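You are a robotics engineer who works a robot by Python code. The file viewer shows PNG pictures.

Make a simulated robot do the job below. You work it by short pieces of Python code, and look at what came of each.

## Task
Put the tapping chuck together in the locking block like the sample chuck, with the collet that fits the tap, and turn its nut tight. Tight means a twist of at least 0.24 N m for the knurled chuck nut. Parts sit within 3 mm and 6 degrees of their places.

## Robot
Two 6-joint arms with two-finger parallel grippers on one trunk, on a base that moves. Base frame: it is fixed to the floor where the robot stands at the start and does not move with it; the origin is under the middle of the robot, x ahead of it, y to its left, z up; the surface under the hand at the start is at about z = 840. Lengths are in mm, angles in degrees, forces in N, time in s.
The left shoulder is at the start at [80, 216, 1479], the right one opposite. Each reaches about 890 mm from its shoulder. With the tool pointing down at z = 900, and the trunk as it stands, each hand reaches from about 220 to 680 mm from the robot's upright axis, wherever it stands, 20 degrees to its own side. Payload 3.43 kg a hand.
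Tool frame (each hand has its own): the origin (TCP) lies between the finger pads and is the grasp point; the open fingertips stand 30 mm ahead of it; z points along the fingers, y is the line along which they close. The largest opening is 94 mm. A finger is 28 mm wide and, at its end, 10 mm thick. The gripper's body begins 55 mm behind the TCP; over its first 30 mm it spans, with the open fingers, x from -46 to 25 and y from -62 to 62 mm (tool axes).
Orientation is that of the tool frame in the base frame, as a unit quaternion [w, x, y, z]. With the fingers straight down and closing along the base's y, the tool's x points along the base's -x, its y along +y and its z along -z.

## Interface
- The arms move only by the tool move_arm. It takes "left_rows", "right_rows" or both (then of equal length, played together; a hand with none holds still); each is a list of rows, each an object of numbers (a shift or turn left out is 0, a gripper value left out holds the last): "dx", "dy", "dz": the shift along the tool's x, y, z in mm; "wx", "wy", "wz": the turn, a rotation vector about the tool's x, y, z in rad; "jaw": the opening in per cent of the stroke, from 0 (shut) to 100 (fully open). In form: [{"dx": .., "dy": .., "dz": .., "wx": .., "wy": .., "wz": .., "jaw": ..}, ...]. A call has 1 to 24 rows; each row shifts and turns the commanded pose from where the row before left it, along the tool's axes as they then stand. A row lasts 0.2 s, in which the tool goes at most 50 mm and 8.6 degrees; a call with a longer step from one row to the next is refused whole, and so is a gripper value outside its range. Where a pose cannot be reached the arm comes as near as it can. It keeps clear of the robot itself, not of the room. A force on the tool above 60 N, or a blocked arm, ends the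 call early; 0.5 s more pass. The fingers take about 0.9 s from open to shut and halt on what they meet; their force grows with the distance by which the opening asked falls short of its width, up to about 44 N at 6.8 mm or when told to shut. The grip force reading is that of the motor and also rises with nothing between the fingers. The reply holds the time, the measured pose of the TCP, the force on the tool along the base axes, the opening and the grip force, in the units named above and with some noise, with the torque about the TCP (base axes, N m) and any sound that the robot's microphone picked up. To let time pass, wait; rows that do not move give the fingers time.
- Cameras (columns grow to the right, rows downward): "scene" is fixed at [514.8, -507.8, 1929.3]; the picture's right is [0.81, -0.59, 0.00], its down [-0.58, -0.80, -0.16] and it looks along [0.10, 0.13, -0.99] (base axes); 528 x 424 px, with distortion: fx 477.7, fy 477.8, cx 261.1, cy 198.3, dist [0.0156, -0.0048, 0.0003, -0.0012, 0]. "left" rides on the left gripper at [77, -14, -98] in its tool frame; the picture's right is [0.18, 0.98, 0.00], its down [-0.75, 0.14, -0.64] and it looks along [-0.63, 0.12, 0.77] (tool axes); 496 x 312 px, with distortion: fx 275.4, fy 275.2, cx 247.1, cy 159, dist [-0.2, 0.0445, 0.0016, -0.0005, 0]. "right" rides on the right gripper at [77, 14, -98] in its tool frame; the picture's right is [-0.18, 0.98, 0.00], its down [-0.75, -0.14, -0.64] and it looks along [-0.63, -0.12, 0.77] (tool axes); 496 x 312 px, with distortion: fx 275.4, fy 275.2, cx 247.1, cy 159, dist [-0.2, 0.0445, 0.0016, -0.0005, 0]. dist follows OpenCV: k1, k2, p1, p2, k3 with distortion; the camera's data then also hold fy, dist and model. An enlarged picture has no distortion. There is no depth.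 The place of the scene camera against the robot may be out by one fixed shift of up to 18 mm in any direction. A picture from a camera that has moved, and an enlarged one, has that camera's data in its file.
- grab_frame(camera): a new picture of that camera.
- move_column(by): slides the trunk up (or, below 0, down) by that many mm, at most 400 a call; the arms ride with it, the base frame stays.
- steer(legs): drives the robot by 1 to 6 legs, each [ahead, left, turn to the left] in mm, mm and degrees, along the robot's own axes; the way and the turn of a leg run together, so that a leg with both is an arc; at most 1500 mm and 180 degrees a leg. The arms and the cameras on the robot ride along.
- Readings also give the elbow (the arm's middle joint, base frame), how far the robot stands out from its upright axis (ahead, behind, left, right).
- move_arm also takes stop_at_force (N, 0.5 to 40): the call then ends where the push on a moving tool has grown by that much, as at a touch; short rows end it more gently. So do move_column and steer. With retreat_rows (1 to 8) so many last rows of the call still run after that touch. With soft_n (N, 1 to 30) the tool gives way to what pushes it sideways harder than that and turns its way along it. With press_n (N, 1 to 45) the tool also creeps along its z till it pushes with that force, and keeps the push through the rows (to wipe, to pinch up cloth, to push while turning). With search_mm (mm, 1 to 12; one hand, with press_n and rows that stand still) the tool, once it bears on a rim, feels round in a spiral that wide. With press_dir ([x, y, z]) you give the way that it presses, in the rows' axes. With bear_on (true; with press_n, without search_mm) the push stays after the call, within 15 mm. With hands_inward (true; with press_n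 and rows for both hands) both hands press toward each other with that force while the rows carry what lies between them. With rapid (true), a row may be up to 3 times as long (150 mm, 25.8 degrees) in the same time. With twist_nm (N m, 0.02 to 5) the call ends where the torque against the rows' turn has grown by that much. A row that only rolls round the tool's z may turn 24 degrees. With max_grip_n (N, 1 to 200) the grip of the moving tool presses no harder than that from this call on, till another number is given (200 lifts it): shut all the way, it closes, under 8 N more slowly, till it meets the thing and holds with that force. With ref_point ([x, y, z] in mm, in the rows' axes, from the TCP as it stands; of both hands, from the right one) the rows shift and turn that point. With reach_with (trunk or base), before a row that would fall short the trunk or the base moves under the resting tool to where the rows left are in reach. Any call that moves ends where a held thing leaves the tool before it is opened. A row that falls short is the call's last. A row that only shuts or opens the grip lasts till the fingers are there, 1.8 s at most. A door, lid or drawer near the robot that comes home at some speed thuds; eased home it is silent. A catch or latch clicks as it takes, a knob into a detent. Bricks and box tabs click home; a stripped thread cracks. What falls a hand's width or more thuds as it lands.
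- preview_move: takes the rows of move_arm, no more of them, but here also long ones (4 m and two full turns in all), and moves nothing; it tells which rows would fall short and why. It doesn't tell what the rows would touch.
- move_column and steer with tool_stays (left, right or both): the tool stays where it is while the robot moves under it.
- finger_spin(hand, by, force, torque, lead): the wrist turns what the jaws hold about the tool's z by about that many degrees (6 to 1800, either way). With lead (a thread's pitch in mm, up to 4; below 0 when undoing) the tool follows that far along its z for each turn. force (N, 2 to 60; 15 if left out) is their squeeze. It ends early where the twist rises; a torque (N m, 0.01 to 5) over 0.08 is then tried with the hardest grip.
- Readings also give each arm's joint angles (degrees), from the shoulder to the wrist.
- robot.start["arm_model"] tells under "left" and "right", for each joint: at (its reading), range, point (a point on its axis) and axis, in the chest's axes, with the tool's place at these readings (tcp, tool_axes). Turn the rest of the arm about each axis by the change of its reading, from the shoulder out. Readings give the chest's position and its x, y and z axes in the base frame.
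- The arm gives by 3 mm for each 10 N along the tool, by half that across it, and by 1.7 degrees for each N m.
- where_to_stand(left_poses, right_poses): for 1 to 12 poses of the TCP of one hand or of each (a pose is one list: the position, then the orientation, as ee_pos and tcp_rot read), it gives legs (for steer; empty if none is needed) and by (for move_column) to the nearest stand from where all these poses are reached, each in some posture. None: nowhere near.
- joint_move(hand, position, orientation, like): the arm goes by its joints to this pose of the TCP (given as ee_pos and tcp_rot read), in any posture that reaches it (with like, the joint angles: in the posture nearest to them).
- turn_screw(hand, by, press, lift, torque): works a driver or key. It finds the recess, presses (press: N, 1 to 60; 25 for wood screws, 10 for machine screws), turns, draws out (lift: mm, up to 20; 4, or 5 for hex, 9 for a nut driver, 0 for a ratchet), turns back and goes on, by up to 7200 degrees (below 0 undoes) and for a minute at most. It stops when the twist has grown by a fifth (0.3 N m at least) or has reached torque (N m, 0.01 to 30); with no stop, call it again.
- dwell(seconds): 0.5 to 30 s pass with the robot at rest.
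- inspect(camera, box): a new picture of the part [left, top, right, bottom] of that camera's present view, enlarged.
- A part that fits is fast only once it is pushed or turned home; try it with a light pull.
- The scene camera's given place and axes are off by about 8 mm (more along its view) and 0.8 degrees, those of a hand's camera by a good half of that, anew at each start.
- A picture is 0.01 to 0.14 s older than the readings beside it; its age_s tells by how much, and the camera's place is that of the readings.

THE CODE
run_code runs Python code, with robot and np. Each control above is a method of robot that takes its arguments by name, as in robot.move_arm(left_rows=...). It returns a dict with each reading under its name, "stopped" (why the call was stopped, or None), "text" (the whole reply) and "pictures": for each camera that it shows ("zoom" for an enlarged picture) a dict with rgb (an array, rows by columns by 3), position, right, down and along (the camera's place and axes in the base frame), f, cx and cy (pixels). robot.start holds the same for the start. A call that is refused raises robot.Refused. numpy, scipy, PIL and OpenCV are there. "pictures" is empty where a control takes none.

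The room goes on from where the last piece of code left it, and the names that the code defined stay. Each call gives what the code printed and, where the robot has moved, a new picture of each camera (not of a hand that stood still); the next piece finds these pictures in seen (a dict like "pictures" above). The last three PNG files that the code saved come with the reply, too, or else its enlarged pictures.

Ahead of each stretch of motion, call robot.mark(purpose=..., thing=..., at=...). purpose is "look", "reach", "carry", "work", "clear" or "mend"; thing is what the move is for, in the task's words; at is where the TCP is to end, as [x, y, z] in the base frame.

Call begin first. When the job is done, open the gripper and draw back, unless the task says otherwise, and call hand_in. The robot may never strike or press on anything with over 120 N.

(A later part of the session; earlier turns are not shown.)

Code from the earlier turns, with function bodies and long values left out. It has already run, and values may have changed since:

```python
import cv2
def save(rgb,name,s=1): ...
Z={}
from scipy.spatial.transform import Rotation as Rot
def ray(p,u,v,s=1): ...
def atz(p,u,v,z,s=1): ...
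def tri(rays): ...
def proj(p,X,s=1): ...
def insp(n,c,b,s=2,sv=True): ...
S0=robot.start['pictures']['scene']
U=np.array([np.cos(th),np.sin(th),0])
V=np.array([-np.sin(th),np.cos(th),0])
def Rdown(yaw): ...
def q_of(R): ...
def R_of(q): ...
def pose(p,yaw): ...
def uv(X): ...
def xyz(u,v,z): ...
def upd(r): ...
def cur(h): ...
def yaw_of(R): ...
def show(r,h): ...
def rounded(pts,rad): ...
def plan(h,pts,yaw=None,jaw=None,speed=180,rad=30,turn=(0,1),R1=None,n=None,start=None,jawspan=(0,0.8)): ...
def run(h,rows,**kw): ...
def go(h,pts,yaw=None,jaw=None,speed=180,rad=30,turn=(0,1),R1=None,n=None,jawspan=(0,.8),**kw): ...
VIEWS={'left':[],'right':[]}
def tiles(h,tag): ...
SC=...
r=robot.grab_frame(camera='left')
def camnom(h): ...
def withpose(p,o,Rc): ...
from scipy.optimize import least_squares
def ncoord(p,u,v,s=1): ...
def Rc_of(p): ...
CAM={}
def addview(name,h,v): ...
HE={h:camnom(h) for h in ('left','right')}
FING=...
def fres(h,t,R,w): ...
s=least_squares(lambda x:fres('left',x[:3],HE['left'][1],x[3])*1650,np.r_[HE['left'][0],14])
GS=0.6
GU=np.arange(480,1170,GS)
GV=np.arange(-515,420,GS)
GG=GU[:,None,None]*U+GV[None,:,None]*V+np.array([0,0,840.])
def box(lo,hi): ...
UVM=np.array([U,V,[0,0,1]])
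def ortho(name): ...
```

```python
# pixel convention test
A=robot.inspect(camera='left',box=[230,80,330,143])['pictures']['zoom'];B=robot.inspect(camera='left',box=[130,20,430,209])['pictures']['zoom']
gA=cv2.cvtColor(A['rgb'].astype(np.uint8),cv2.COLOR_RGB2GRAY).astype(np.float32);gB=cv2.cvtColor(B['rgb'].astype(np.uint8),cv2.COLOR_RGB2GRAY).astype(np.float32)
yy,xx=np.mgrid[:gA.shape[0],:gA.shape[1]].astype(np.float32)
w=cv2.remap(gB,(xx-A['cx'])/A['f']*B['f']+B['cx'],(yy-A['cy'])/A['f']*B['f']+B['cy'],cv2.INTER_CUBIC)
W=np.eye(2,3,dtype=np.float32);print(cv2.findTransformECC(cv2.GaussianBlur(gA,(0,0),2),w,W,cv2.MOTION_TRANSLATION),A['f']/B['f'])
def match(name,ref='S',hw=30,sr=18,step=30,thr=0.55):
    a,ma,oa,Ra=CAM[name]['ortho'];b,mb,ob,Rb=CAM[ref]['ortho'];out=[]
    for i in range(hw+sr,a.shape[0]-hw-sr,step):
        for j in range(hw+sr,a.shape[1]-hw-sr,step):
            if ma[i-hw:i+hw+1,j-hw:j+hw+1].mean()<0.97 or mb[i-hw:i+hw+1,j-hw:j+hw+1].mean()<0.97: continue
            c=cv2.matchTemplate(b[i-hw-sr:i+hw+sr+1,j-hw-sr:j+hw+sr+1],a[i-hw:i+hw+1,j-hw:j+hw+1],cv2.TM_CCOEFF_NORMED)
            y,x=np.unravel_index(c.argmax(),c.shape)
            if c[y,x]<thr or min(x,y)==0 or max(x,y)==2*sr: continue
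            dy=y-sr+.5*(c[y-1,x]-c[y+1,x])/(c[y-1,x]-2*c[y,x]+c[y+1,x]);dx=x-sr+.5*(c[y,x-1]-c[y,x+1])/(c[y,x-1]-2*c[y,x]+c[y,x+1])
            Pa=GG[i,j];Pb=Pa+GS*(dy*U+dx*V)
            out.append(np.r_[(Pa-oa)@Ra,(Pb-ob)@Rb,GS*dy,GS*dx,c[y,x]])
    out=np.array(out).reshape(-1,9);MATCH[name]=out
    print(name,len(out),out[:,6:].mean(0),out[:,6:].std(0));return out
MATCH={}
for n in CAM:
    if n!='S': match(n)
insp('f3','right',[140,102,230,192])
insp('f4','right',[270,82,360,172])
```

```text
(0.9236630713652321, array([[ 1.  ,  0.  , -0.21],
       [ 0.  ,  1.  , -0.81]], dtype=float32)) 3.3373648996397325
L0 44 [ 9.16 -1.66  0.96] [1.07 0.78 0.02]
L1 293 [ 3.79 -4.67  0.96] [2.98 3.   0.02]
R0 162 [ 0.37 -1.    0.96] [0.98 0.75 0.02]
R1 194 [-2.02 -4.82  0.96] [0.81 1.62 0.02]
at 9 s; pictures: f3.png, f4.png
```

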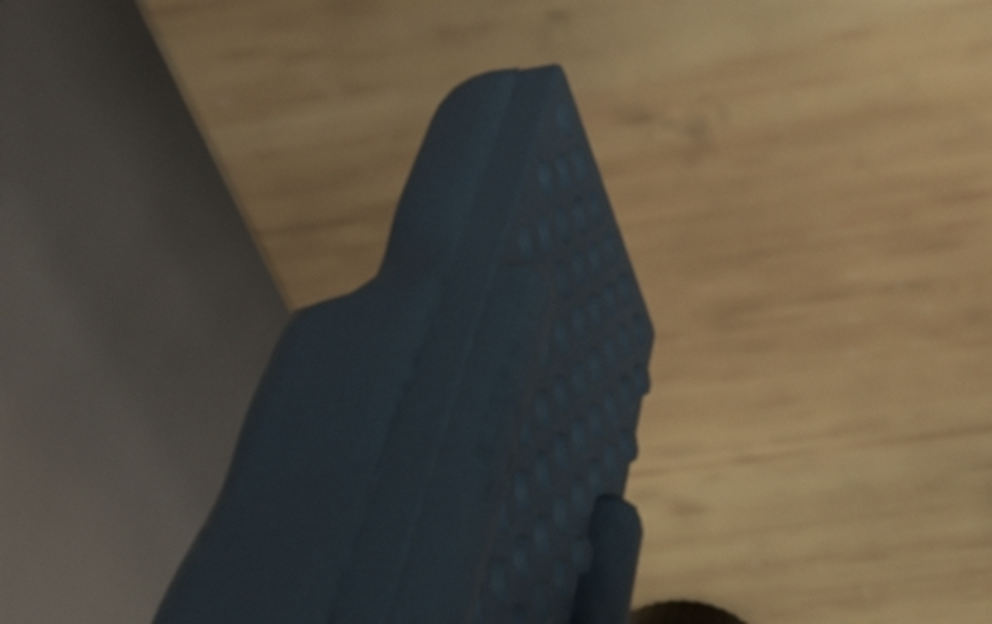

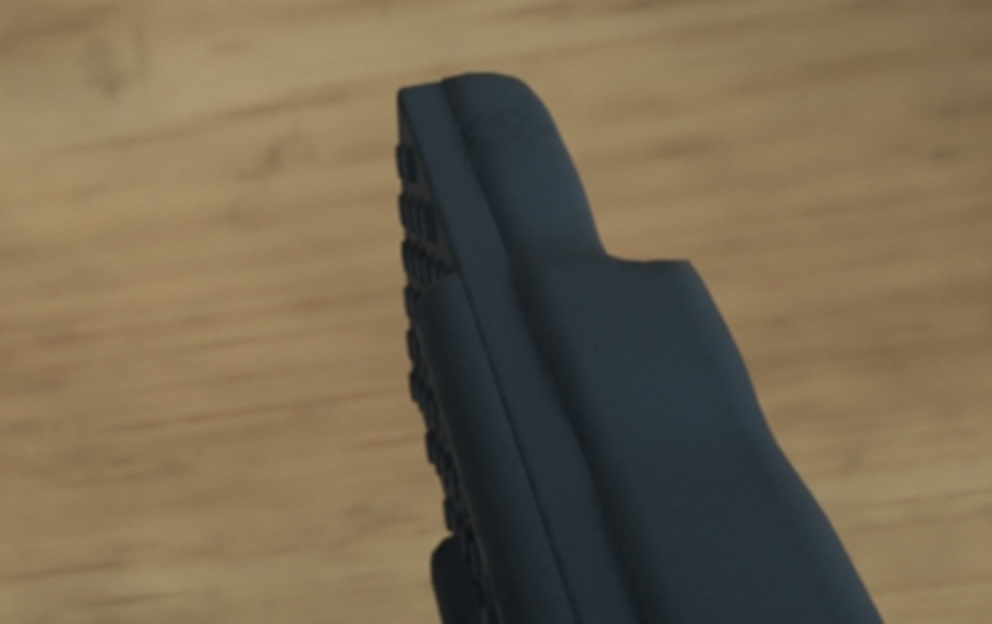

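```python
def conv(c,b1,b2):
    A=robot.inspect(camera=c,box=b1)['pictures']['zoom'];B=robot.inspect(camera=c,box=b2)['pictures']['zoom']
    gA=cv2.cvtColor(A['rgb'].astype(np.uint8),cv2.COLOR_RGB2GRAY).astype(np.float32);gB=cv2.cvtColor(B['rgb'].astype(np.uint8),cv2.COLOR_RGB2GRAY).astype(np.float32)
    yy,xx=np.mgrid[:gA.shape[0],:gA.shape[1]].astype(np.float32)
    w=cv2.remap(gB,(xx-A['cx'])/A['f']*B['f']+B['cx'],(yy-A['cy'])/A['f']*B['f']+B['cy'],cv2.INTER_CUBIC)
    W=np.eye(2,3,dtype=np.float32);cc,W=cv2.findTransformECC(cv2.GaussianBlur(gA,(0,0),2),w,W,cv2.MOTION_TRANSLATION,(3,200,1e-7),None,1);print(round(cc,3),W[:,2],round(A['f']/B['f'],2))
for b1,b2 in [([180,80,263,132],[100,20,350,180]),([185,70,268,122],[110,25,340,170]),([255,90,338,142],[200,60,400,185]),([255,90,338,142],[150,20,450,209])]: conv('left',b1,b2)
FING['right']=[((1,-28),ncoord(Z['f3'],560,64,2)),((-1,-28),ncoord(Z['f3'],655,334,2)),((1,28),ncoord(Z['f4'],398,90,2))]
PAR=dict(zt=840.,w=13.5,pad=0.4,odo=np.zeros(3))
PTS={}   # name -> list of (view, ncoord)
XP={}
def rv(R): return Rot.from_matrix(R).as_rotvec()
def ex(v): return Rot.from_rotvec(v).as_matrix()
def BA(verbose=True):
    names=[n for n in CAM if n!='S'];pn=[k for k in PTS if len(PTS[k])>1]
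    def unpack(x):
        so=CAM['S']['o']+x[0:3];sR=ex(x[3:6]/1000)@CAM['S']['R']
        he={h:(HE[h][0]+x[6+6*i:9+6*i],ex(x[9+6*i:12+6*i]/1000)@HE[h][1]) for i,h in enumerate(('left','right'))}
        cams={'S':(so,sR,None,None)}
        for i,n in enumerate(names):
            c=CAM[n];p=c['pt']+x[24+6*i:27+6*i];R=ex(x[27+6*i:30+6*i]/1000)@c['Rt'];t,Rr=he[c['h']]
            cams[n]=(p+R@t,R@Rr,p,R)
        return he,cams,x[18],x[19],x[20],x[21:24],x[24+6*len(names):].reshape(-1,3)
    def res(x,rep=False):
        he,cams,zt,w,pad,odo,XX=unpack(x);so,sR=cams['S'][:2];o=[]
        o+=[(so-S0['position'])/15,np.degrees(rv(sR@Rc_of(S0).T))/0.8,[(zt-840)/5,(w-13.7)/.5,(pad-.4)/.4],odo/[5,5,.5]]
        for h in he:
            tn,Rn=camnom(h);t,R=he[h];o+=[(t-tn)/4,np.degrees(rv(R@Rn.T))/.5];fr=[]
            for (sx,y),m in FING[h]:
                X=R.T@(np.array([sx*w,y+np.sign(y)*pad,30])-t);fr+=list((X[:2]/X[2]-m)*150)
            o.append(np.array(fr)/0.3)
            if rep: print(h,'t',t,'rot',np.degrees(rv(R@Rn.T)),'fing mm',np.array(fr))
        for n in names:
            c=CAM[n];co,cR,p,R=cams[n];pm,Rm=c['pm'],c['Rm']
            if n in('L0','R0'):
                Ro=ex([0,0,np.radians(odo[2])]);pm=Ro@pm+[odo[0],odo[1],0];Rm=Ro@Rm
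            sg=np.sqrt(.6**2/c['n']+.15**2);o+=[(p-pm)/sg,np.degrees(rv(R@Rm.T))/np.sqrt(.1**2/c['n']+.02**2)]
            M=MATCH.get(n,np.zeros((0,9)));e=np.zeros((1,2))
            if len(M):
                d=M[:,3:6]@sR.T;P=so+d*((zt-so[2])/d[:,2])[:,None]
                d=M[:,:3]@cR.T;Q=co+d*((zt-co[2])/d[:,2])[:,None]
                e=(P-Q)[:,:2];rr=np.linalg.norm(Q-co,axis=1)
                o.append((e/np.hypot(.4,rr**2/(co[2]-zt)*.001)[:,None]).ravel())
            if rep: print(n,'dp',p-pm,'dR',np.degrees(rv(R@Rm.T)),'rms',np.sqrt((e**2).mean()).round(3),len(M))
        for k,X in zip(pn,XX):
            ee=[]
            for n,m in PTS[k]:
                Y=cams[n][1].T@(X-cams[n][0]);e=(Y[:2]-m*Y[2]);o.append(e/(0.25 if n=='S' else .15));ee.append(round(float(np.linalg.norm(e)),2))
            if rep: print(' ',k,uv(X),ee)
        if rep: print('zt',zt,'w',w,'pad',pad,'odo',odo,'scene',so-S0['position'],np.degrees(rv(sR@Rc_of(S0).T)))
        return np.concatenate([np.ravel(a) for a in o])
    X0=[tri([cray(n,m) for n,m in PTS[k]])[0] for k in pn]
    x0=np.r_[np.zeros(18),PAR['zt'],PAR['w'],PAR['pad'],PAR['odo'],np.zeros(6*len(names)),np.ravel(X0)]
    s=least_squares(res,x0,loss='soft_l1',f_scale=2.5,max_nfev=25)
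    res(s.x,verbose);he,cams,PAR['zt'],PAR['w'],PAR['pad'],PAR['odo'],XX=unpack(s.x);HE.update(he)
    for n,(o,R,p,Rt) in cams.items(): CAM[n].update(o=o,R=R,pt=p,Rt=Rt)
    XP.update(dict(zip(pn,XX)))
    sd=np.sqrt(np.diag(np.linalg.inv(s.jac.T@s.jac)));print('sd left',sd[6:12],'right',sd[12:18],'zt',sd[18])
def cray(n,m):
    d=CAM[n]['R']@np.r_[m,1];return CAM[n]['o'],d/np.linalg.norm(d)
OWN={**{k:'S' for k in 'abcdgjklmo'},**{k:'L0' for k in 'efi'},**{k:'L1' for k in ('s1','s2','s3','s4','f1','f2')}}
def ob(k,*a):
    PTS.setdefault(k,[])
    for im,u,v in a: PTS[k].append((OWN[im],ncoord(Z[im],u,v,1.5 if im in('a','b','c') else 2)))
def P(im): return withpose(Z[im],CAM[OWN[im]]['o'],CAM[OWN[im]]['R'])
ob('blkTL',('c',215,171),('e',663,367))
ob('blkTR',('c',484,111),('e',597,569),('s4',649,383))
ob('blkBL',('c',276,456),('e',336,189))
ob('blkBR',('c',547,396),('e',299,430),('s4',181,162))
ob('colS',('k',449,144),('f',415,452),('s2',488,412))
ob('colM',('j',567,615),('f',578,509),('s2',789,506))
ob('taphole',('k',561,722),('i',355,461),('s1',778,359))
ob('rackTL',('l',130,210),('s3',689,268))
ob('rackBR',('g',839,759),('s1',88,331))
ob('samplehole',('g',512,387),('s1',325,419))
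BA()
```

```text
0.989 [-0.89 -0.95] 3.32
0.987 [-0.46 -0.75] 2.95
0.947 [-0.14 -0.17] 2.52
0.943 [-0.21 -0.72] 4.14
left t [ 78.73 -16.97 -94.18] rot [0.14 0.19 0.08] fing mm [ 0.01 -0.01 -0.12 -0.04  0.04  0.09 -0.03 -0.02]
right t [ 78.98  12.81 -96.5 ] rot [ 0.19  0.2  -0.26] fing mm [ 0.08 -0.    0.06  0.02 -0.1  -0.13]
L0 dp [ 0.   -0.32 -0.  ] dR [-0.02  0.02  0.02] rms 0.13 44
L1 dp [ 0.03  0.51 -0.15] dR [ 0.02 -0.02 -0.01] rms 0.117 293
R0 dp [-0.01  0.32  0.06] dR [-0.02  0.02  0.01] rms 0.264 162
R1 dp [-0.03 -0.52  0.11] dR [ 0.01 -0.02 -0.01] rms 0.096 194
  blkTL [604.42  61.6  888.07] [0.17, 0.05]
  blkTR [667.56  62.26 887.97] [0.3, 0.06, 0.12]
  blkBL [604.33  -7.6  887.97] [0.3, 0.09]
  blkBR [667.71  -7.18 888.62] [0.16, 0.06, 0.11]
  colS [816.8   -6.96 907.21] [0.11, 0.01, 0.03]
  colM [816.6   33.15 907.14] [0.04, 0.02, 0.03]
  taphole [817.06 -57.14 884.86] [0.21, 0.09, 0.12]
  rackTL [789.98 167.37 885.25] [0.34, 0.1]
  rackBR [ 843.41 -141.77  884.61] [0.13, 0.05]
  samplehole [ 817.46 -112.33  931.42] [0.07, 0.03]
zt 836.9246316982913 w 13.58135630751251 pad 0.5413122882255956 odo [-0.55  0.34  0.01] scene [4.41 2.44 2.45] [-0.08 -0.32  0.84]
sd left [0.59 0.28 0.9  1.22 1.38 1.59] right [0.68 0.3  1.09 1.05 1.15 1.63] zt 1.2692499240177648
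at 9 s; pictures: 108_zoom.png, 109_zoom.png, 110_zoom.png
```

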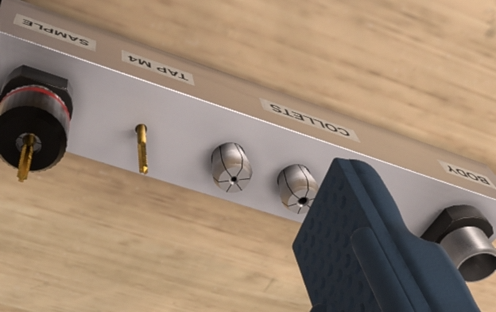

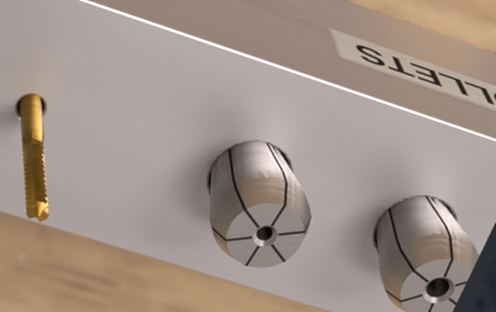

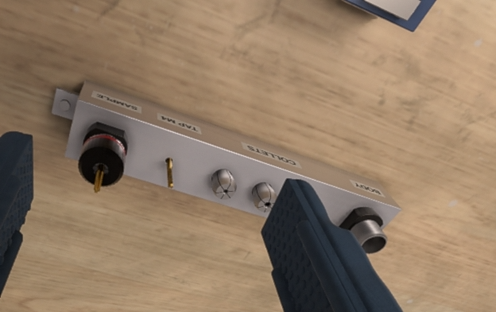

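```python
def T(*a):
    X,e=tri([ray(P(im),u,v,1.5 if im in('a','b','c') else 2) for im,u,v in a]);return uv(X),e
def AZ(im,u,v,z): return uv(atz(P(im),u,v,z,1.5 if im in('a','b','c') else 2))
print('body top',T(('l',550,311),('s3',493,520)))
print('flange top corner',T(('l',440,620),('s3',384,318)))
print('flange low corner',T(('l',435,675),('s3',351,265)))
print('flat',[AZ('l',*p,899) for p in [(440,620),(723,560),(355,291)]])
print('tap tip',T(('k',598,618),('s1',788,530),('i',198,586)))
print('sample tap tip',T(('g',548,316),('s1',297,562)))
print('sample flange',T(('s1',291,143),('g',337,630)))
print('jaw',T(('c',431,176),('s4',412,77)),T(('c',431,176),('s4',689,213)),T(('c',478,164),('s4',617,319)),T(('c',469,339),('s4',412,77)),T(('c',516,329),('s4',342,188)))
print('jaw2',T(('c',239,215),('e',566,403)),T(('c',288,206),('e',566,403)),T(('c',324,371),('e',375,305)))
print([AZ('c',*p,897) for p in [(239,215),(288,206),(324,371),(275,381),(431,176),(478,164),(516,329),(469,339)]])
print('hole',[AZ('c',*p,888) for p in [(380,283),(331,283),(429,283)]])
print('nut',[AZ('d',*p,859) for p in [(511,418),(466,418),(557,418),(366,410),(641,420)]])
def circ(c,r,n=72,R=None):
    a=np.linspace(0,2*np.pi,n);X=np.stack([np.cos(a)*r,np.sin(a)*r,0*a],1)
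    return np.array(c)+(X if R is None else X@R.T)
def overlay(p,curves,name,s=2,gain=1):
    im=cv2.resize(np.clip(np.asarray(p['rgb'])*float(gain),0,255).astype(np.uint8),None,fx=s,fy=s,interpolation=cv2.INTER_CUBIC)
    for i,c in enumerate(curves):
        for q in proj(p,c,s): 
            if np.all(np.abs(q)<5000): cv2.circle(im,(int(round(q[0]*4)),int(round(q[1]*4))),4,[(255,0,0),(0,255,0),(0,255,255),(255,255,0)][i%4],-1,cv2.LINE_AA,2)
    save(im,name)
```

```text
body top (array([815.73, 138.21, 919.6 ]), [0.19, 0.19])
flange top corner (array([804.94, 124.39, 896.94]), [0.06, 0.06])
flange low corner (array([804.79, 124.45, 885.64]), [0.27, 0.27])
flat [array([804.73, 123.58, 899.  ]), array([827.23, 123.56, 899.  ]), array([804.35, 151.23, 899.  ])]
tap tip (array([817.32, -56.94, 924.29]), [0.28, 0.32, 0.26])
sample tap tip (array([ 817.39, -112.07,  959.98]), [0.14, 0.14])
sample flange (array([ 803.34, -123.82,  898.07]), [0.11, 0.11])
jaw (array([643.78, 104.1 , 702.31]), [5.15, 5.15]) (array([652.59,  45.94, 899.52]), [0.2, 0.2]) (array([663.73,  46.58, 898.89]), [0.07, 0.07]) (array([653.12,   5.77, 902.98]), [0.28, 0.28]) (array([664.04,   6.16, 901.51]), [0.17, 0.17])
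jaw2 (array([610.93,  47.31, 906.68]), [3.56, 3.56]) (array([619.65,  47.09, 897.15]), [0.24, 0.24]) (array([619.72,   7.17, 897.54]), [0.0, 0.0])
[array([608.19,  47.3 , 897.  ]), array([619.5 ,  46.94, 897.  ]), array([619.69,   7.31, 897.  ]), array([608.4 ,   7.46, 897.  ]), array([652.74,  46.73, 897.  ]), array([663.79,  47.16, 897.  ]), array([664.16,   7.37, 897.  ]), array([653.27,   7.42, 897.  ])]
hole [array([635.93,  27.17, 888.  ]), array([624.97,  29.63, 888.  ]), array([646.88,  24.72, 888.  ])]
nut [array([ 972.55, -474.17,  859.  ]), array([ 967.15, -472.95,  859.  ]), array([ 978.08, -475.42,  859.  ]), array([ 955.4 , -469.31,  859.  ]), array([ 988.1 , -477.94,  859.  ])]
at 9 s; pictures: none, as the robot has not moved
```

```python
Y0=-22.7
BODY=xyz(815.8,138.2,931)
robot.mark(purpose='reach',thing='chuck body',at=BODY.tolist())
rows=plan('left',[xyz(815.8,138.2,995),xyz(815.8,138.2,964)],yaw=Y0,jaw=42,speed=200,rad=40)
pv=robot.preview_move(left_rows=rows)['text'];print(len(rows),pv)
def newview(name,h,dw=0,ba=True,verbose=False):
    extra=[]
    for i in range(dw):
        p,R=cur(h);extra.append((p,R))
        q=robot.grab_frame(camera=h)['pictures'][h];tn,Rn=camnom(h);Rt=Rc_of(q)@Rn.T;extra.append((q['position']-Rt@tn,Rt))
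        upd(robot.dwell(seconds=0.5))
    tiles(h,name);VIEWS[h][-1]['extra']=extra;addview(name,h,VIEWS[h][-1])
    ortho(name);match(name)
    if ba: BA(verbose)
    c=CAM[name];print(name,'tcp meas',uv(c['pm']),'fit',uv(c['pt']),'yaw %.2f'%(yaw_of(c['Rt'])-Y0),'tilt uv',np.degrees(uv(c['Rt'][:,2])[:2]))
def look(im,view,X,half=45,sv=True):
    c=CAM[view];h=c['h'];q=proj(withpose(c['ims'][0],c['o'],c['R']),X)[0]
    W,Hh=(528,424) if h=='scene' else (496,312);hy=half*Hh/W
    x=np.clip(q[0],half,W-half);y=np.clip(q[1],hy,Hh-hy)
    insp(im,h,[x-half,y-hy,x+half,y+hy],sv=sv);OWN[im]=view
ortho('S')
if 'every row' in pv:
    r=run('left',rows)
    newview('L2','left',verbose=True)
    look('t1','L2',xyz(815.8,138.2,912),55)
    overlay(P('t1'),[circ(xyz(815.8,138.2,919.6),10.1),circ(xyz(815.8,138.2,897),17.5)],'t1o.png')
```

```text
11 every row is in reach
t 11.4 stopped None | pos [ 807.3 -187.8  964.5] uv [817.24 138.29 964.5 ] yaw -22.73 zaxis [0. 0.] | F [0.1, -0.1, 0.4] T [0.0, 0.02, 0.04] open 42.4 gf 0.1 q [-3.5, 35.4, 0.0, 54.9, 0.1, -90.3, -5.8] chest [145.9, -215.7, 1478.7]
L2 cam in tool [ 77.4 -14.  -98.2] [ 77.4 -14.  -98.2]
L2 58 [0.7  1.32 0.98] [0.85 1.07 0.01]
left t [ 78.93 -16.96 -94.58] rot [0.16 0.21 0.09] fing mm [ 0.03  0.01 -0.09 -0.02  0.05  0.1  -0.01  0.  ]
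right t [ 79.35  12.93 -97.19] rot [ 0.18  0.21 -0.24] fing mm [ 0.07  0.01  0.05 -0.01 -0.16 -0.13]
L0 dp [-0.11 -0.58  0.08] dR [-0.04  0.02  0.  ] rms 0.133 44
L1 dp [-0.07  0.21  0.01] dR [ 0.04 -0.02 -0.03] rms 0.115 293
R0 dp [0.12 0.58 0.12] dR [-0.02  0.01  0.02] rms 0.264 162
R1 dp [-0.09 -0.51  0.11] dR [ 0.01 -0.02 -0.02] rms 0.095 194
L2 dp [ 0.15  0.27 -0.31] dR [-0.01 -0.    0.03] rms 0.098 58
  blkTL [604.42  60.9  889.13] [0.17, 0.06]
  blkTR [667.41  61.51 889.04] [0.32, 0.06, 0.12]
  blkBL [604.28  -8.18 889.06] [0.31, 0.09]
  blkBR [667.52  -7.81 889.73] [0.17, 0.06, 0.11]
  colS [816.29  -7.7  908.27] [0.11, 0.01, 0.03]
  colM [816.13  32.33 908.17] [0.05, 0.01, 0.03]
  taphole [816.49 -57.79 886.02] [0.23, 0.09, 0.13]
  rackTL [789.62 166.24 886.36] [0.35, 0.1]
  rackBR [ 842.77 -142.24  885.69] [0.13, 0.04]
  samplehole [ 816.95 -112.82  932.33] [0.07, 0.02]
zt 838.1808501969701 w 13.625612763551114 pad 0.6743421572884215 odo [ 0.01  0.14 -0.01] scene [5.15 2.27 1.41] [-0.07 -0.26  0.81]
sd left [0.59 0.25 0.88 0.99 1.24 1.38] right [0.66 0.28 1.03 1.05 1.14 1.44] zt 1.1012469924805204
L2 tcp meas [816.81 138.42 964.43] fit [816.85 138.73 964.12] yaw 0.04 tilt uv [-0.03 -0.08]
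at 11 s; pictures: scene, left, t1.png, t1o.png
```

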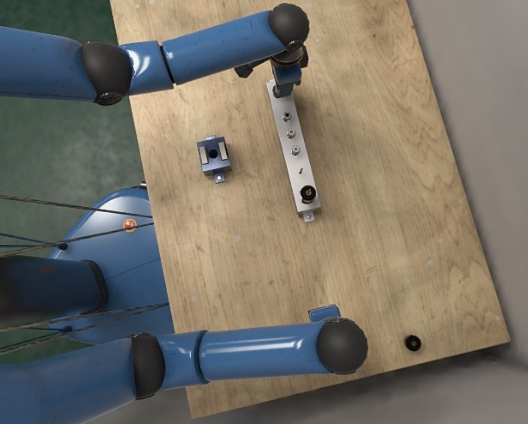

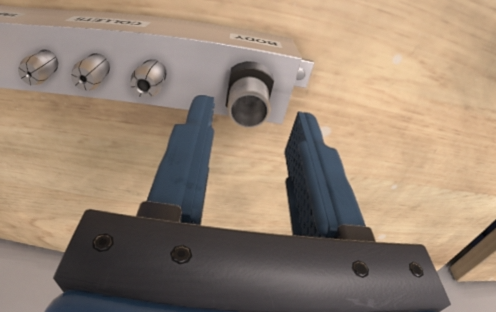

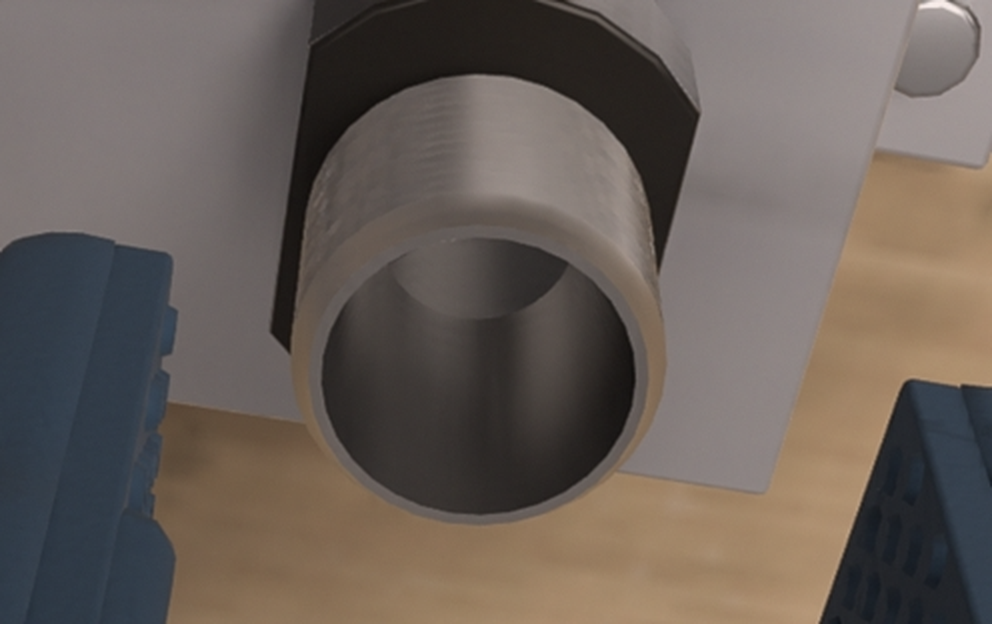

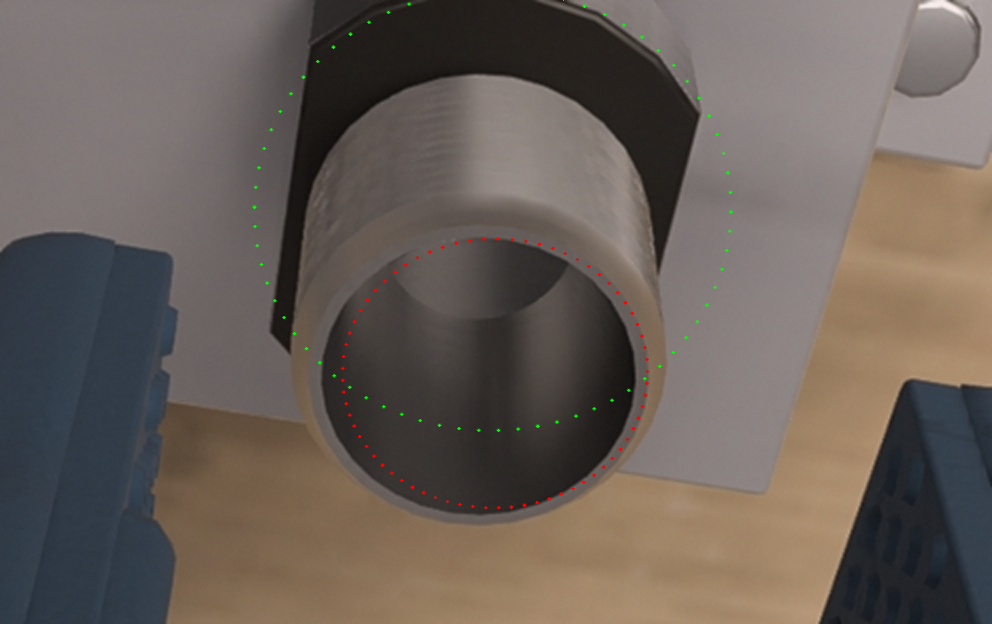

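```python
from scipy.ndimage import map_coordinates,gaussian_filter
def edges(p,c,r,sr=8,sign=0,arc=None,R=None,n=120):
    g=gaussian_filter(np.asarray(p['rgb']).astype(float).mean(2),0.8)
    X=circ(c,r,n+1,R)[:-1];q=proj(p,X);q2=proj(p,circ(c,r*1.05,n+1,R)[:-1])
    t=np.roll(q,-1,0)-np.roll(q,1,0);nn=np.stack([t[:,1],-t[:,0]],1);nn/=np.linalg.norm(nn,axis=1)[:,None];nn*=np.sign(((q2-q)*nn).sum(1))[:,None]
    s=np.arange(-sr,sr+.01,.25);out=[]
    for i in range(n):
        if arc is not None and not arc(q[i]*2): continue
        pts=q[i]+s[:,None]*nn[i]
        if pts.min()<1 or pts[:,0].max()>g.shape[1]-2 or pts[:,1].max()>g.shape[0]-2: continue
        d=np.gradient(map_coordinates(g,pts[:,::-1].T,order=3,prefilter=False));d=np.abs(d) if sign==0 else d*sign
        k=d.argmax()
        if 0<k<len(s)-1 and d[k]>0.5: out.append(pts[k])
    return np.array(out)
def fitcirc(ps,c,r,sr=8,sign=0,fixz=False,fixr=False,arc=None,it=(1,.4,.25)):
    c=np.array(c,float)
    for f in it:
        E=[edges(p,c,r,max(1.5,sr*f),sign,arc) for p in ps]
        D=[np.array([ray(p,*e)[1] for e in Ee]) for p,Ee in zip(ps,E)];c0,r0=c.copy(),r
        def res(x):
            o=[]
            for p,d in zip(ps,D):
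                X=p['position']+d*((x[2]-p['position'][2])/d[:,2])[:,None]
                o.append((np.linalg.norm(X[:,:2]-x[:2],axis=1)-x[3])*p['f']/np.linalg.norm(c0-p['position']))
            return np.r_[np.concatenate(o),(x[2]-c0[2])*(1000 if fixz else .01),(x[3]-r0)*(10000 if fixr else .01)]
        s=least_squares(res,np.r_[c,r],loss='soft_l1',f_scale=.4);c,r=s.x[:3],s.x[3]
    print('circle',uv(c),'r %.2f'%r,'n',[len(e) for e in E],'med px %.2f'%np.median(np.abs(s.fun)));return c,r
look('t2','L2',XP['colM'],40)
look('t3','L2',xyz(800,150,895),60)
c,r=fitcirc([P('t1'),P('l'),P('s3')],xyz(815.4,137.2,920.6),10.3,sign=1)
c2,r2=fitcirc([P('t1')],c,r,sign=1,fixz=True)
print([AZ('t1',*p,898) for p in [(310,47),(271,332),(699,115),(661,270)]],AZ('t1',767,493,886.1),AZ('l',762,71,886.1))
```

```text
circle [815.54 137.03 920.8 ] r 10.32 n [115, 106, 101] med px 0.24
circle [815.57 137.04 920.8 ] r 10.31 n [115] med px 0.01
[array([804.61, 123.1 , 898.  ]), array([827.12, 123.4 , 898.  ]), array([804.43, 150.91, 898.  ]), array([816.66, 151.11, 898.  ])] [841.1  167.08 886.1 ] [841.16 166.57 886.1 ]
at 11 s; pictures: t2.png, t3.png
```

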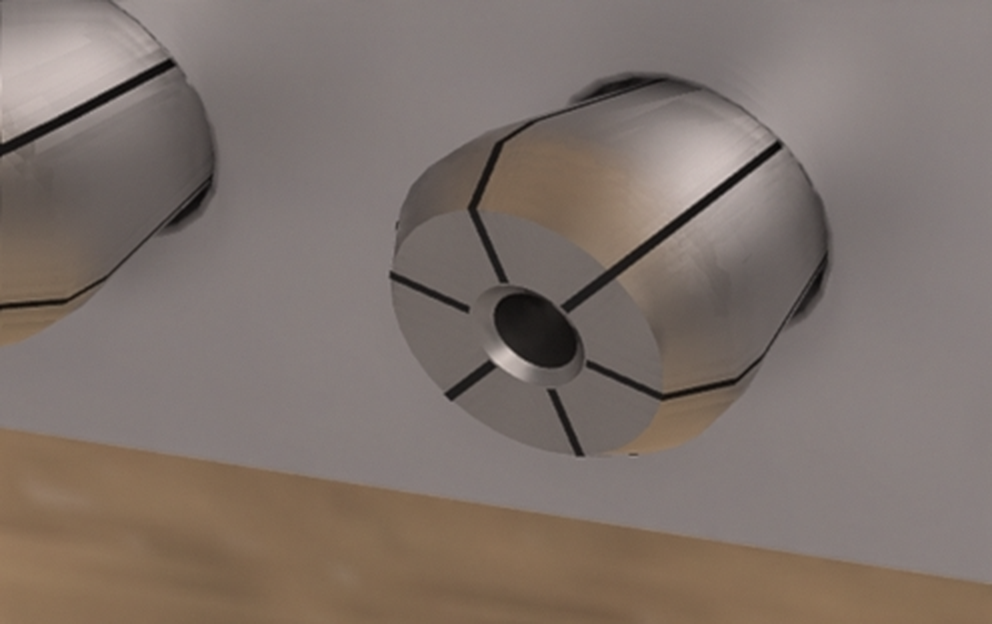

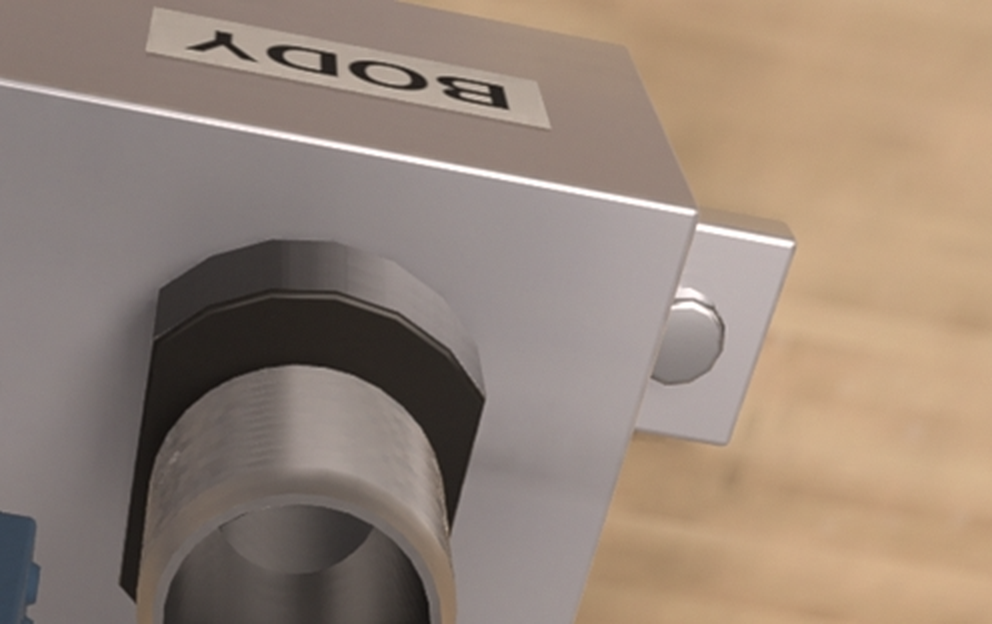

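```python
ob('colM',('t2',527,334));ob('rackTL',('t3',696,213))
def fitpose(n): return CAM[n]['pt'],CAM[n]['Rt']
def grip(h,jaw=0,**kw):
    r=upd(robot.move_arm(**{h+'_rows':[{'jaw':float(jaw/94*100)}]},**kw));show(r,h);return r
G=xyz(815.55,137.04,931.5)
robot.mark(purpose='reach',thing='chuck body',at=G.tolist())
r=run('left',plan('left',[G],yaw=Y0+0.3,jaw=34,speed=70,start=fitpose('L2')))
r=grip('left')
if not r['stopped'] and 20<r['left_opening']<26:
    newview('L3','left')
    look('u1','L3',xyz(815.5,137,915),60)
    print(r['text'])
```

```text
t 12.5 stopped None | pos [ 803.9 -189.4  930.8] uv [814.72 135.5  930.8 ] yaw -22.73 zaxis [0. 0.] | F [0.5, -0.3, 0.3] T [0.01, 0.02, 0.02] open 34.3 gf 0.0 q [-3.7, 36.4, 0.0, 47.1, 0.1, -83.5, -5.6] chest [146.1, -215.8, 1478.7]
t 13.3 stopped None | pos [ 804.2 -189.4  930.6] uv [815.   135.62 930.6 ] yaw -22.15 zaxis [-0.04 -0.23] | F [0.7, 0.0, -0.5] T [-0.03, 0.03, 0.03] open 23.5 gf 44.3 q [-3.7, 36.5, 0.0, 46.8, 0.1, -83.3, -5.0] chest [146.1, -215.7, 1478.7]
L3 cam in tool [ 75.93 -13.4  -98.81] [ 75.93 -13.4  -98.81]
L3 30 [0.93 2.05 0.98] [0.35 0.52 0.01]
sd left [0.58 0.25 0.88 0.93 1.06 1.24] right [0.65 0.28 1.02 1.04 1.13 1.37] zt 1.0469068199820073
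L3 tcp meas [815.14 136.19 930.72] fit [815.33 136.36 930.81] yaw 0.57 tilt uv [-0.07 -0.19]
time_s: 13.3
left_ee_pos: [804.2, -189.4, 930.6]
left_tcp_rot: [0.0, 0.192, 0.981, -0.002]
left_ft_force: [0.7, 0.0, -0.5]
left_mean force: [-0.1, 0.19, 0.16]
left_wrist_torque: [-0.03, 0.03, 0.03]
left_opening: 23.5
left_gripper_force: 44.3
left_joint angles: [-3.7, 36.5, 0.0, 46.8, 0.1, -83.3, -5.0]
left_elbow: [505.1, -94.6, 1211.3]
right_ee_pos: [563.7, -653.6, 1004.9]
right_tcp_rot: [0.0, 0.19, 0.982, 0.0]
right_ft_force: [-0.2, -0.2, -0.3]
right_mean force: [0.12, 0.02, -0.18]
right_wrist_torque: [0.0, 0.0, 0.02]
right_opening: 56.0
right_gripper_force: 0.0
right_joint angles: [14.9, 15.2, 0.0, 94.4, 0.1, -109.5, -6.4]
right_elbow: [289.6, -504.3, 1139.7]
left joints allow a turn about the tool's z of: [160.0, -170.0]
trunk travel left (down, up): [-810.0, 30.0]
robot x, y, heading: [146.0, -216.5, -13.2]
stands out: [683.0, 392.0, 317.0, 380.0]
chest position: [146.1, -215.7, 1478.7]
chest axes: [[0.9727, -0.2319, -0.0003], [0.2319, 0.9727, 0.0], [0.0003, -0.0001, 1.0]]
stops so far: 1
at 13 s; pictures: scene, left, u1.png
```

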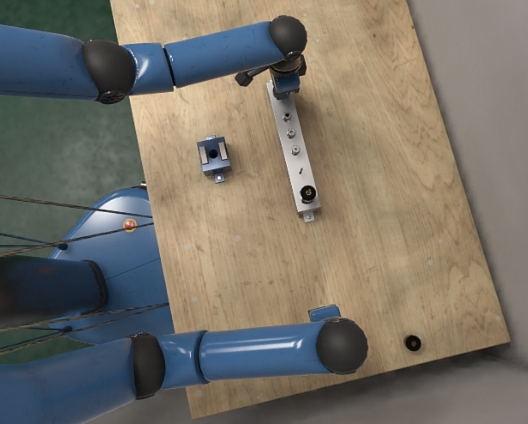

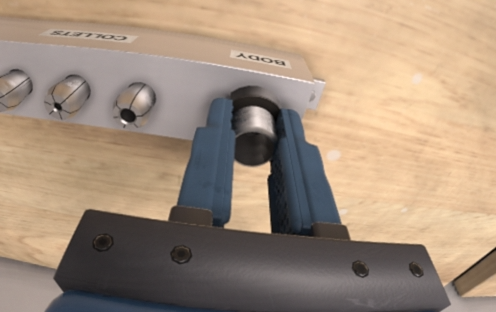

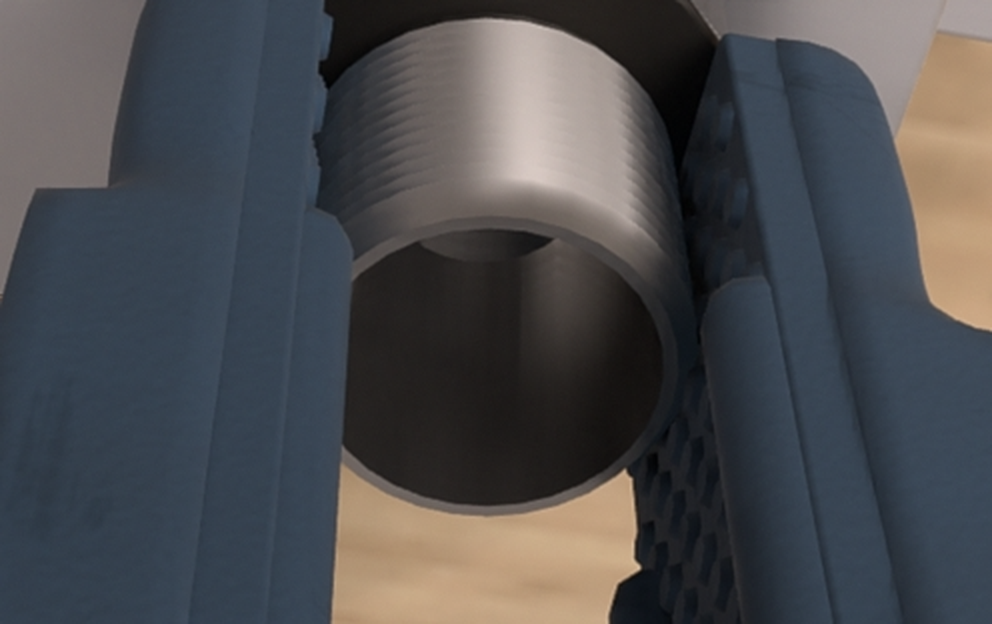

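```python
c,r_=fitcirc([P('u1')],xyz(815.5,136.6,920.8),10.32,sign=1,fixr=True,arc=lambda q:q[0]>370)
print('in tool',CAM['L3']['Rt'].T@(c-CAM['L3']['pt']))
BLK=np.mean([XP[k] for k in('blkTL','blkTR','blkBL','blkBR')],0);print(uv(BLK))
bu,bv,_=uv(BLK)
robot.mark(purpose='carry',thing='chuck body',at=xyz(bu,bv,934).tolist())
p0=CAM['L3']['pt']
rows=plan('left',[np.r_[p0[:2],1008],xyz(bu,bv,1008),xyz(bu,bv,992)],yaw=Y0-90,speed=110,rad=[24,14],turn=(0.17,0.95),start=fitpose('L3'))
pv=robot.preview_move(left_rows=rows)['text'];print(len(rows),pv)
if 'every row' in pv and len(rows)<=24:
    r=run('left',rows)
    newview('L4','left',verbose=True)
    look('v1','L4',xyz(bu,bv,960),70)
    look('v2','L4',xyz(bu,bv,895),70)
    look('v3','S',xyz(bu,bv,930),40)
```

```text
circle [815.51 136.37 921.13] r 10.32 n [84] med px 0.02
in tool [-0.19  0.04  9.68]
[635.87  26.38 889.52]
20 every row is in reach
t 16.0 stopped stopped in row 12 (left hand): the held thing left the tool; the commanded pose is now the measured one | pos [ 701.9 -203.  1009.3] uv [ 725.87   83.59 1009.3 ] yaw -71.77 zaxis [0.39 0.14] | F [0.3, -0.1, -0.5] T [-0.02, 0.01, 0.0] open 0.0 gf 32.1 q [-9.5, 18.6, 0.0, 90.1, -0.3, -108.5, -49.1] chest [145.3, -216.4, 1479.9]
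L4 cam in tool [ 75.99 -14.8  -98.19] [ 76.12 -15.18 -98.29]
L4 128 [ 0.67 -0.81  0.96] [1.24 0.55 0.02]
left t [ 78.75 -16.89 -94.13] rot [0.14 0.18 0.15] fing mm [-0.01  0.05 -0.1   0.01  0.12  0.03  0.07 -0.05]
right t [ 79.13  12.93 -96.85] rot [ 0.18  0.21 -0.22] fing mm [ 0.09  0.01  0.06 -0.02 -0.23 -0.14]
L0 dp [-0.13 -0.65  0.2 ] dR [-0.07  0.02  0.01] rms 0.133 44
L1 dp [-0.07  0.07  0.11] dR [0.03 0.01 0.02] rms 0.117 293
R0 dp [0.13 0.65 0.16] dR [-0.02  0.01  0.01] rms 0.264 162
R1 dp [-0.06 -0.45  0.12] dR [ 0.02 -0.02 -0.02] rms 0.095 194
L2 dp [ 0.09  0.36 -0.34] dR [-0.03 -0.03  0.05] rms 0.088 58
L3 dp [0.3  0.16 0.11] dR [ 0.01 -0.02  0.  ] rms 0.072 30
L4 dp [-0.26 -0.15 -0.36] dR [ 0.02 -0.03 -0.09] rms 0.101 128
  blkTL [604.76  60.85 888.88] [0.16, 0.05]
  blkTR [667.75  61.43 888.86] [0.32, 0.07, 0.13]
  blkBL [604.59  -8.24 888.8 ] [0.34, 0.1]
  blkBR [667.84  -7.88 889.54] [0.16, 0.08, 0.13]
  colS [816.52  -7.84 908.2 ] [0.1, 0.01, 0.03]
  colM [816.31  32.14 908.16] [0.09, 0.07, 0.03, 0.07]
  taphole [816.69 -57.9  885.97] [0.26, 0.08, 0.14]
  rackTL [790.14 166.45 885.89] [0.37, 0.16, 0.12]
  rackBR [ 843.   -142.29  885.47] [0.14, 0.05]
  samplehole [ 817.21 -112.89  932.09] [0.09, 0.03]
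zt 837.9923245994016 w 13.585056494012578 pad 0.5594744529680182 odo [-0.01 -0.1   0.01] scene [5.24 1.66 0.77] [-0.04 -0.27  0.8 ]
sd left [0.44 0.22 0.69 0.77 0.87 1.19] right [0.54 0.27 0.83 1.04 1.12 1.36] zt 0.7798651541169046
L4 tcp meas [ 725.77   83.23 1009.17] fit [ 725.59   82.99 1008.81] yaw -49.14 tilt uv [0.21 0.32]
at 17 s; pictures: scene, left, v1.png, v2.png, v3.png
```

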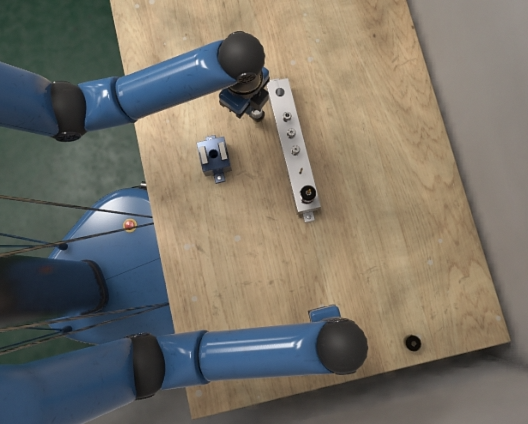

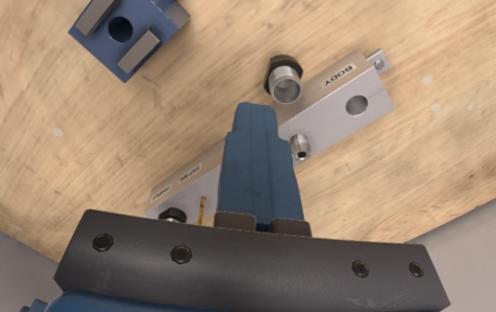

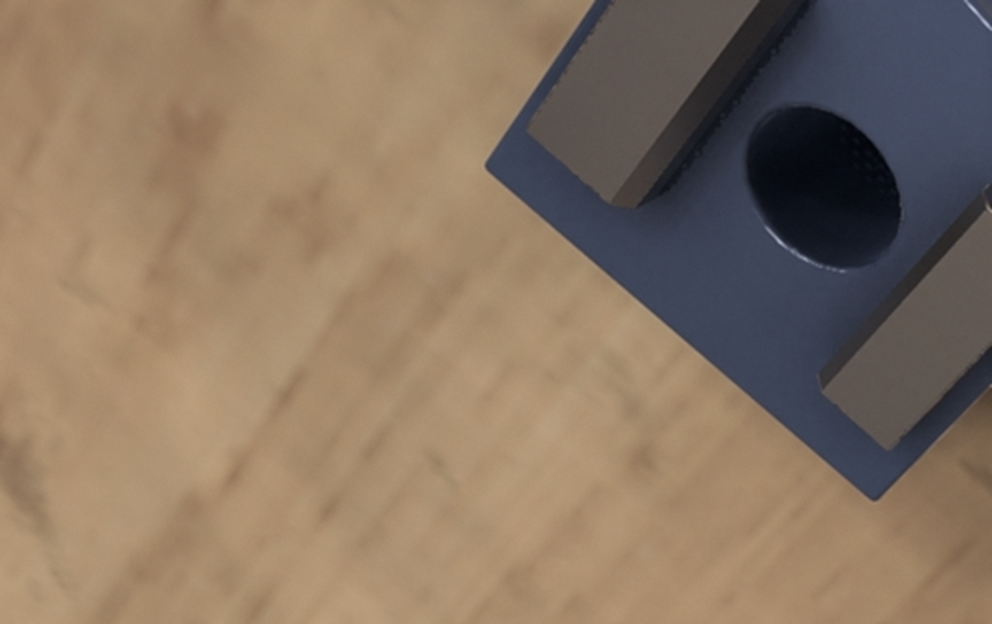

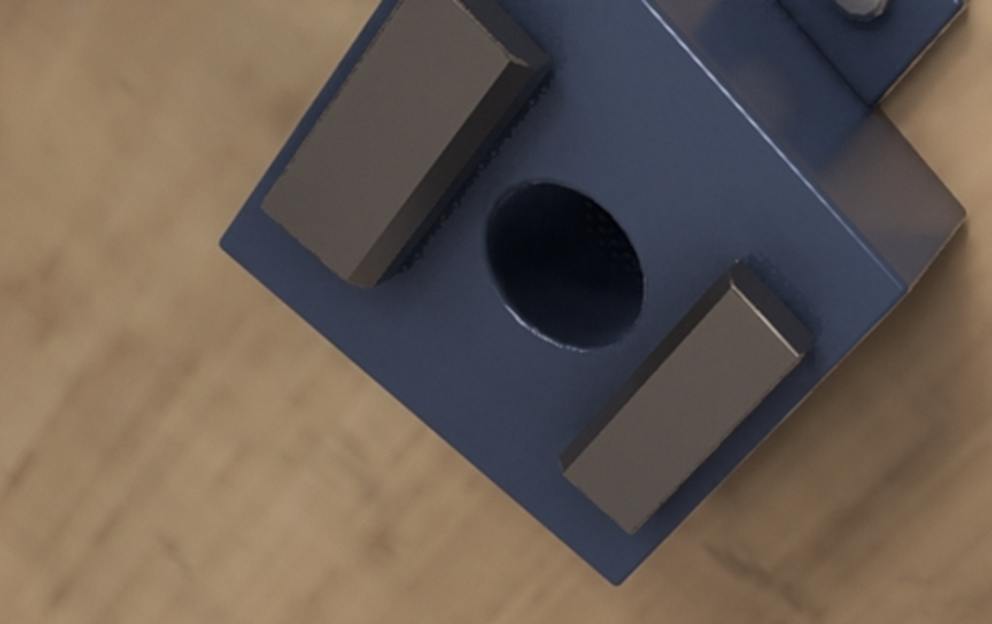

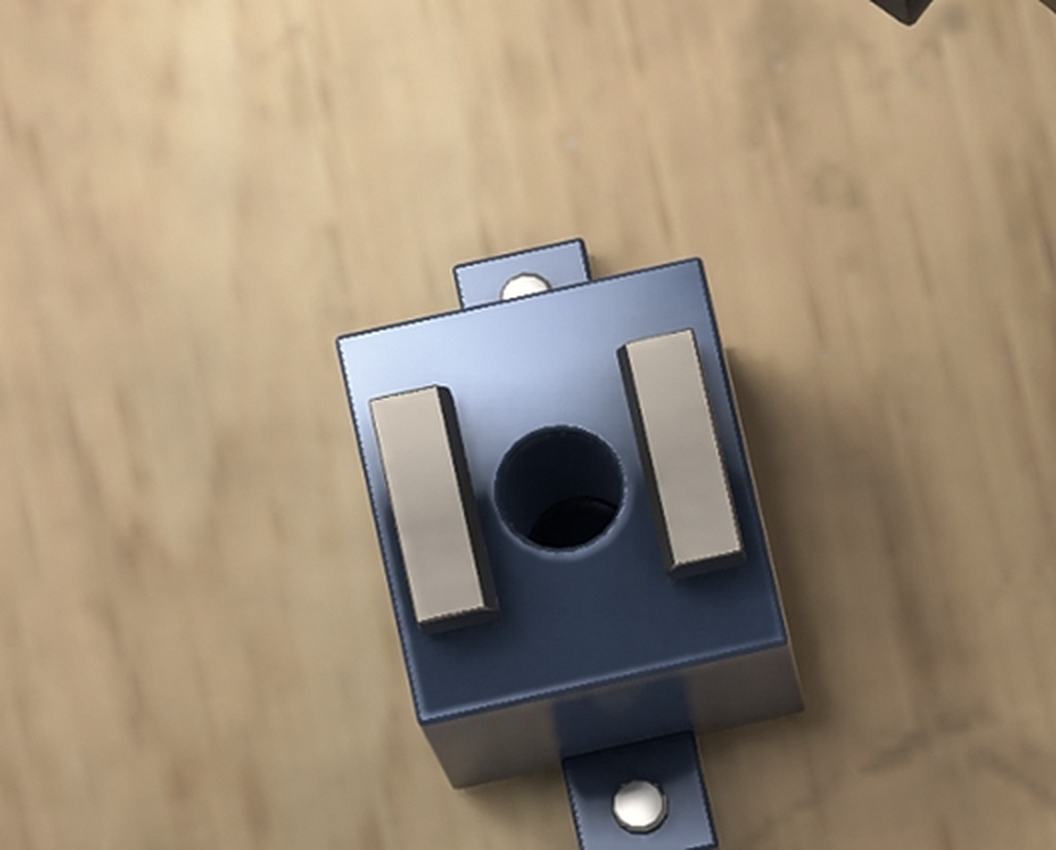

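```python
print(r['text'])
insp('w1','left',[240,45,330,115]);OWN['w1']='L4'
insp('w2','scene',[228,85,300,145]);OWN['w2']='S'
r1=robot.grab_frame(camera='right');save(r1['pictures']['right']['rgb'],'rf.png',2)
```

```text
time_s: 16.0
left_ee_pos: [701.9, -203.0, 1009.3]
left_tcp_rot: [0.002, 0.586, 0.81, 0.003]
left_ft_force: [0.3, -0.1, -0.5]
left_wrist_torque: [-0.02, 0.01, 0.0]
left_opening: 0.0
left_gripper_force: 32.1
left_joint angles: [-9.5, 18.6, 0.0, 90.1, -0.3, -108.5, -49.1]
left_elbow: [411.1, -81.7, 1144.9]
right_ee_pos: [563.2, -653.7, 1005.1]
right_tcp_rot: [0.0, 0.19, 0.982, 0.0]
right_ft_force: [-0.2, -0.1, -0.2]
right_wrist_torque: [0.0, 0.0, 0.01]
right_opening: 56.0
right_gripper_force: 0.2
right_joint angles: [14.9, 15.2, 0.0, 94.4, 0.1, -109.5, -6.4]
right_elbow: [289.6, -504.3, 1139.7]
left joints allow a turn about the tool's z of: [120.0, -220.0]
trunk travel left (down, up): [-810.0, 30.0]
robot x, y, heading: [146.0, -216.5, -13.2]
stands out: [592.0, 392.0, 317.0, 381.0]
chest position: [145.3, -216.4, 1479.9]
chest axes: [[0.9727, -0.2319, 0.0002], [0.2319, 0.9727, 0.0001], [-0.0003, 0.0, 1.0]]
heard: thud
stops so far: 1
stopped in row 12 (left hand): the held thing left the tool; the commanded pose is now the measured one
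at 17 s; pictures: w1.png, w2.png, rf.png
```

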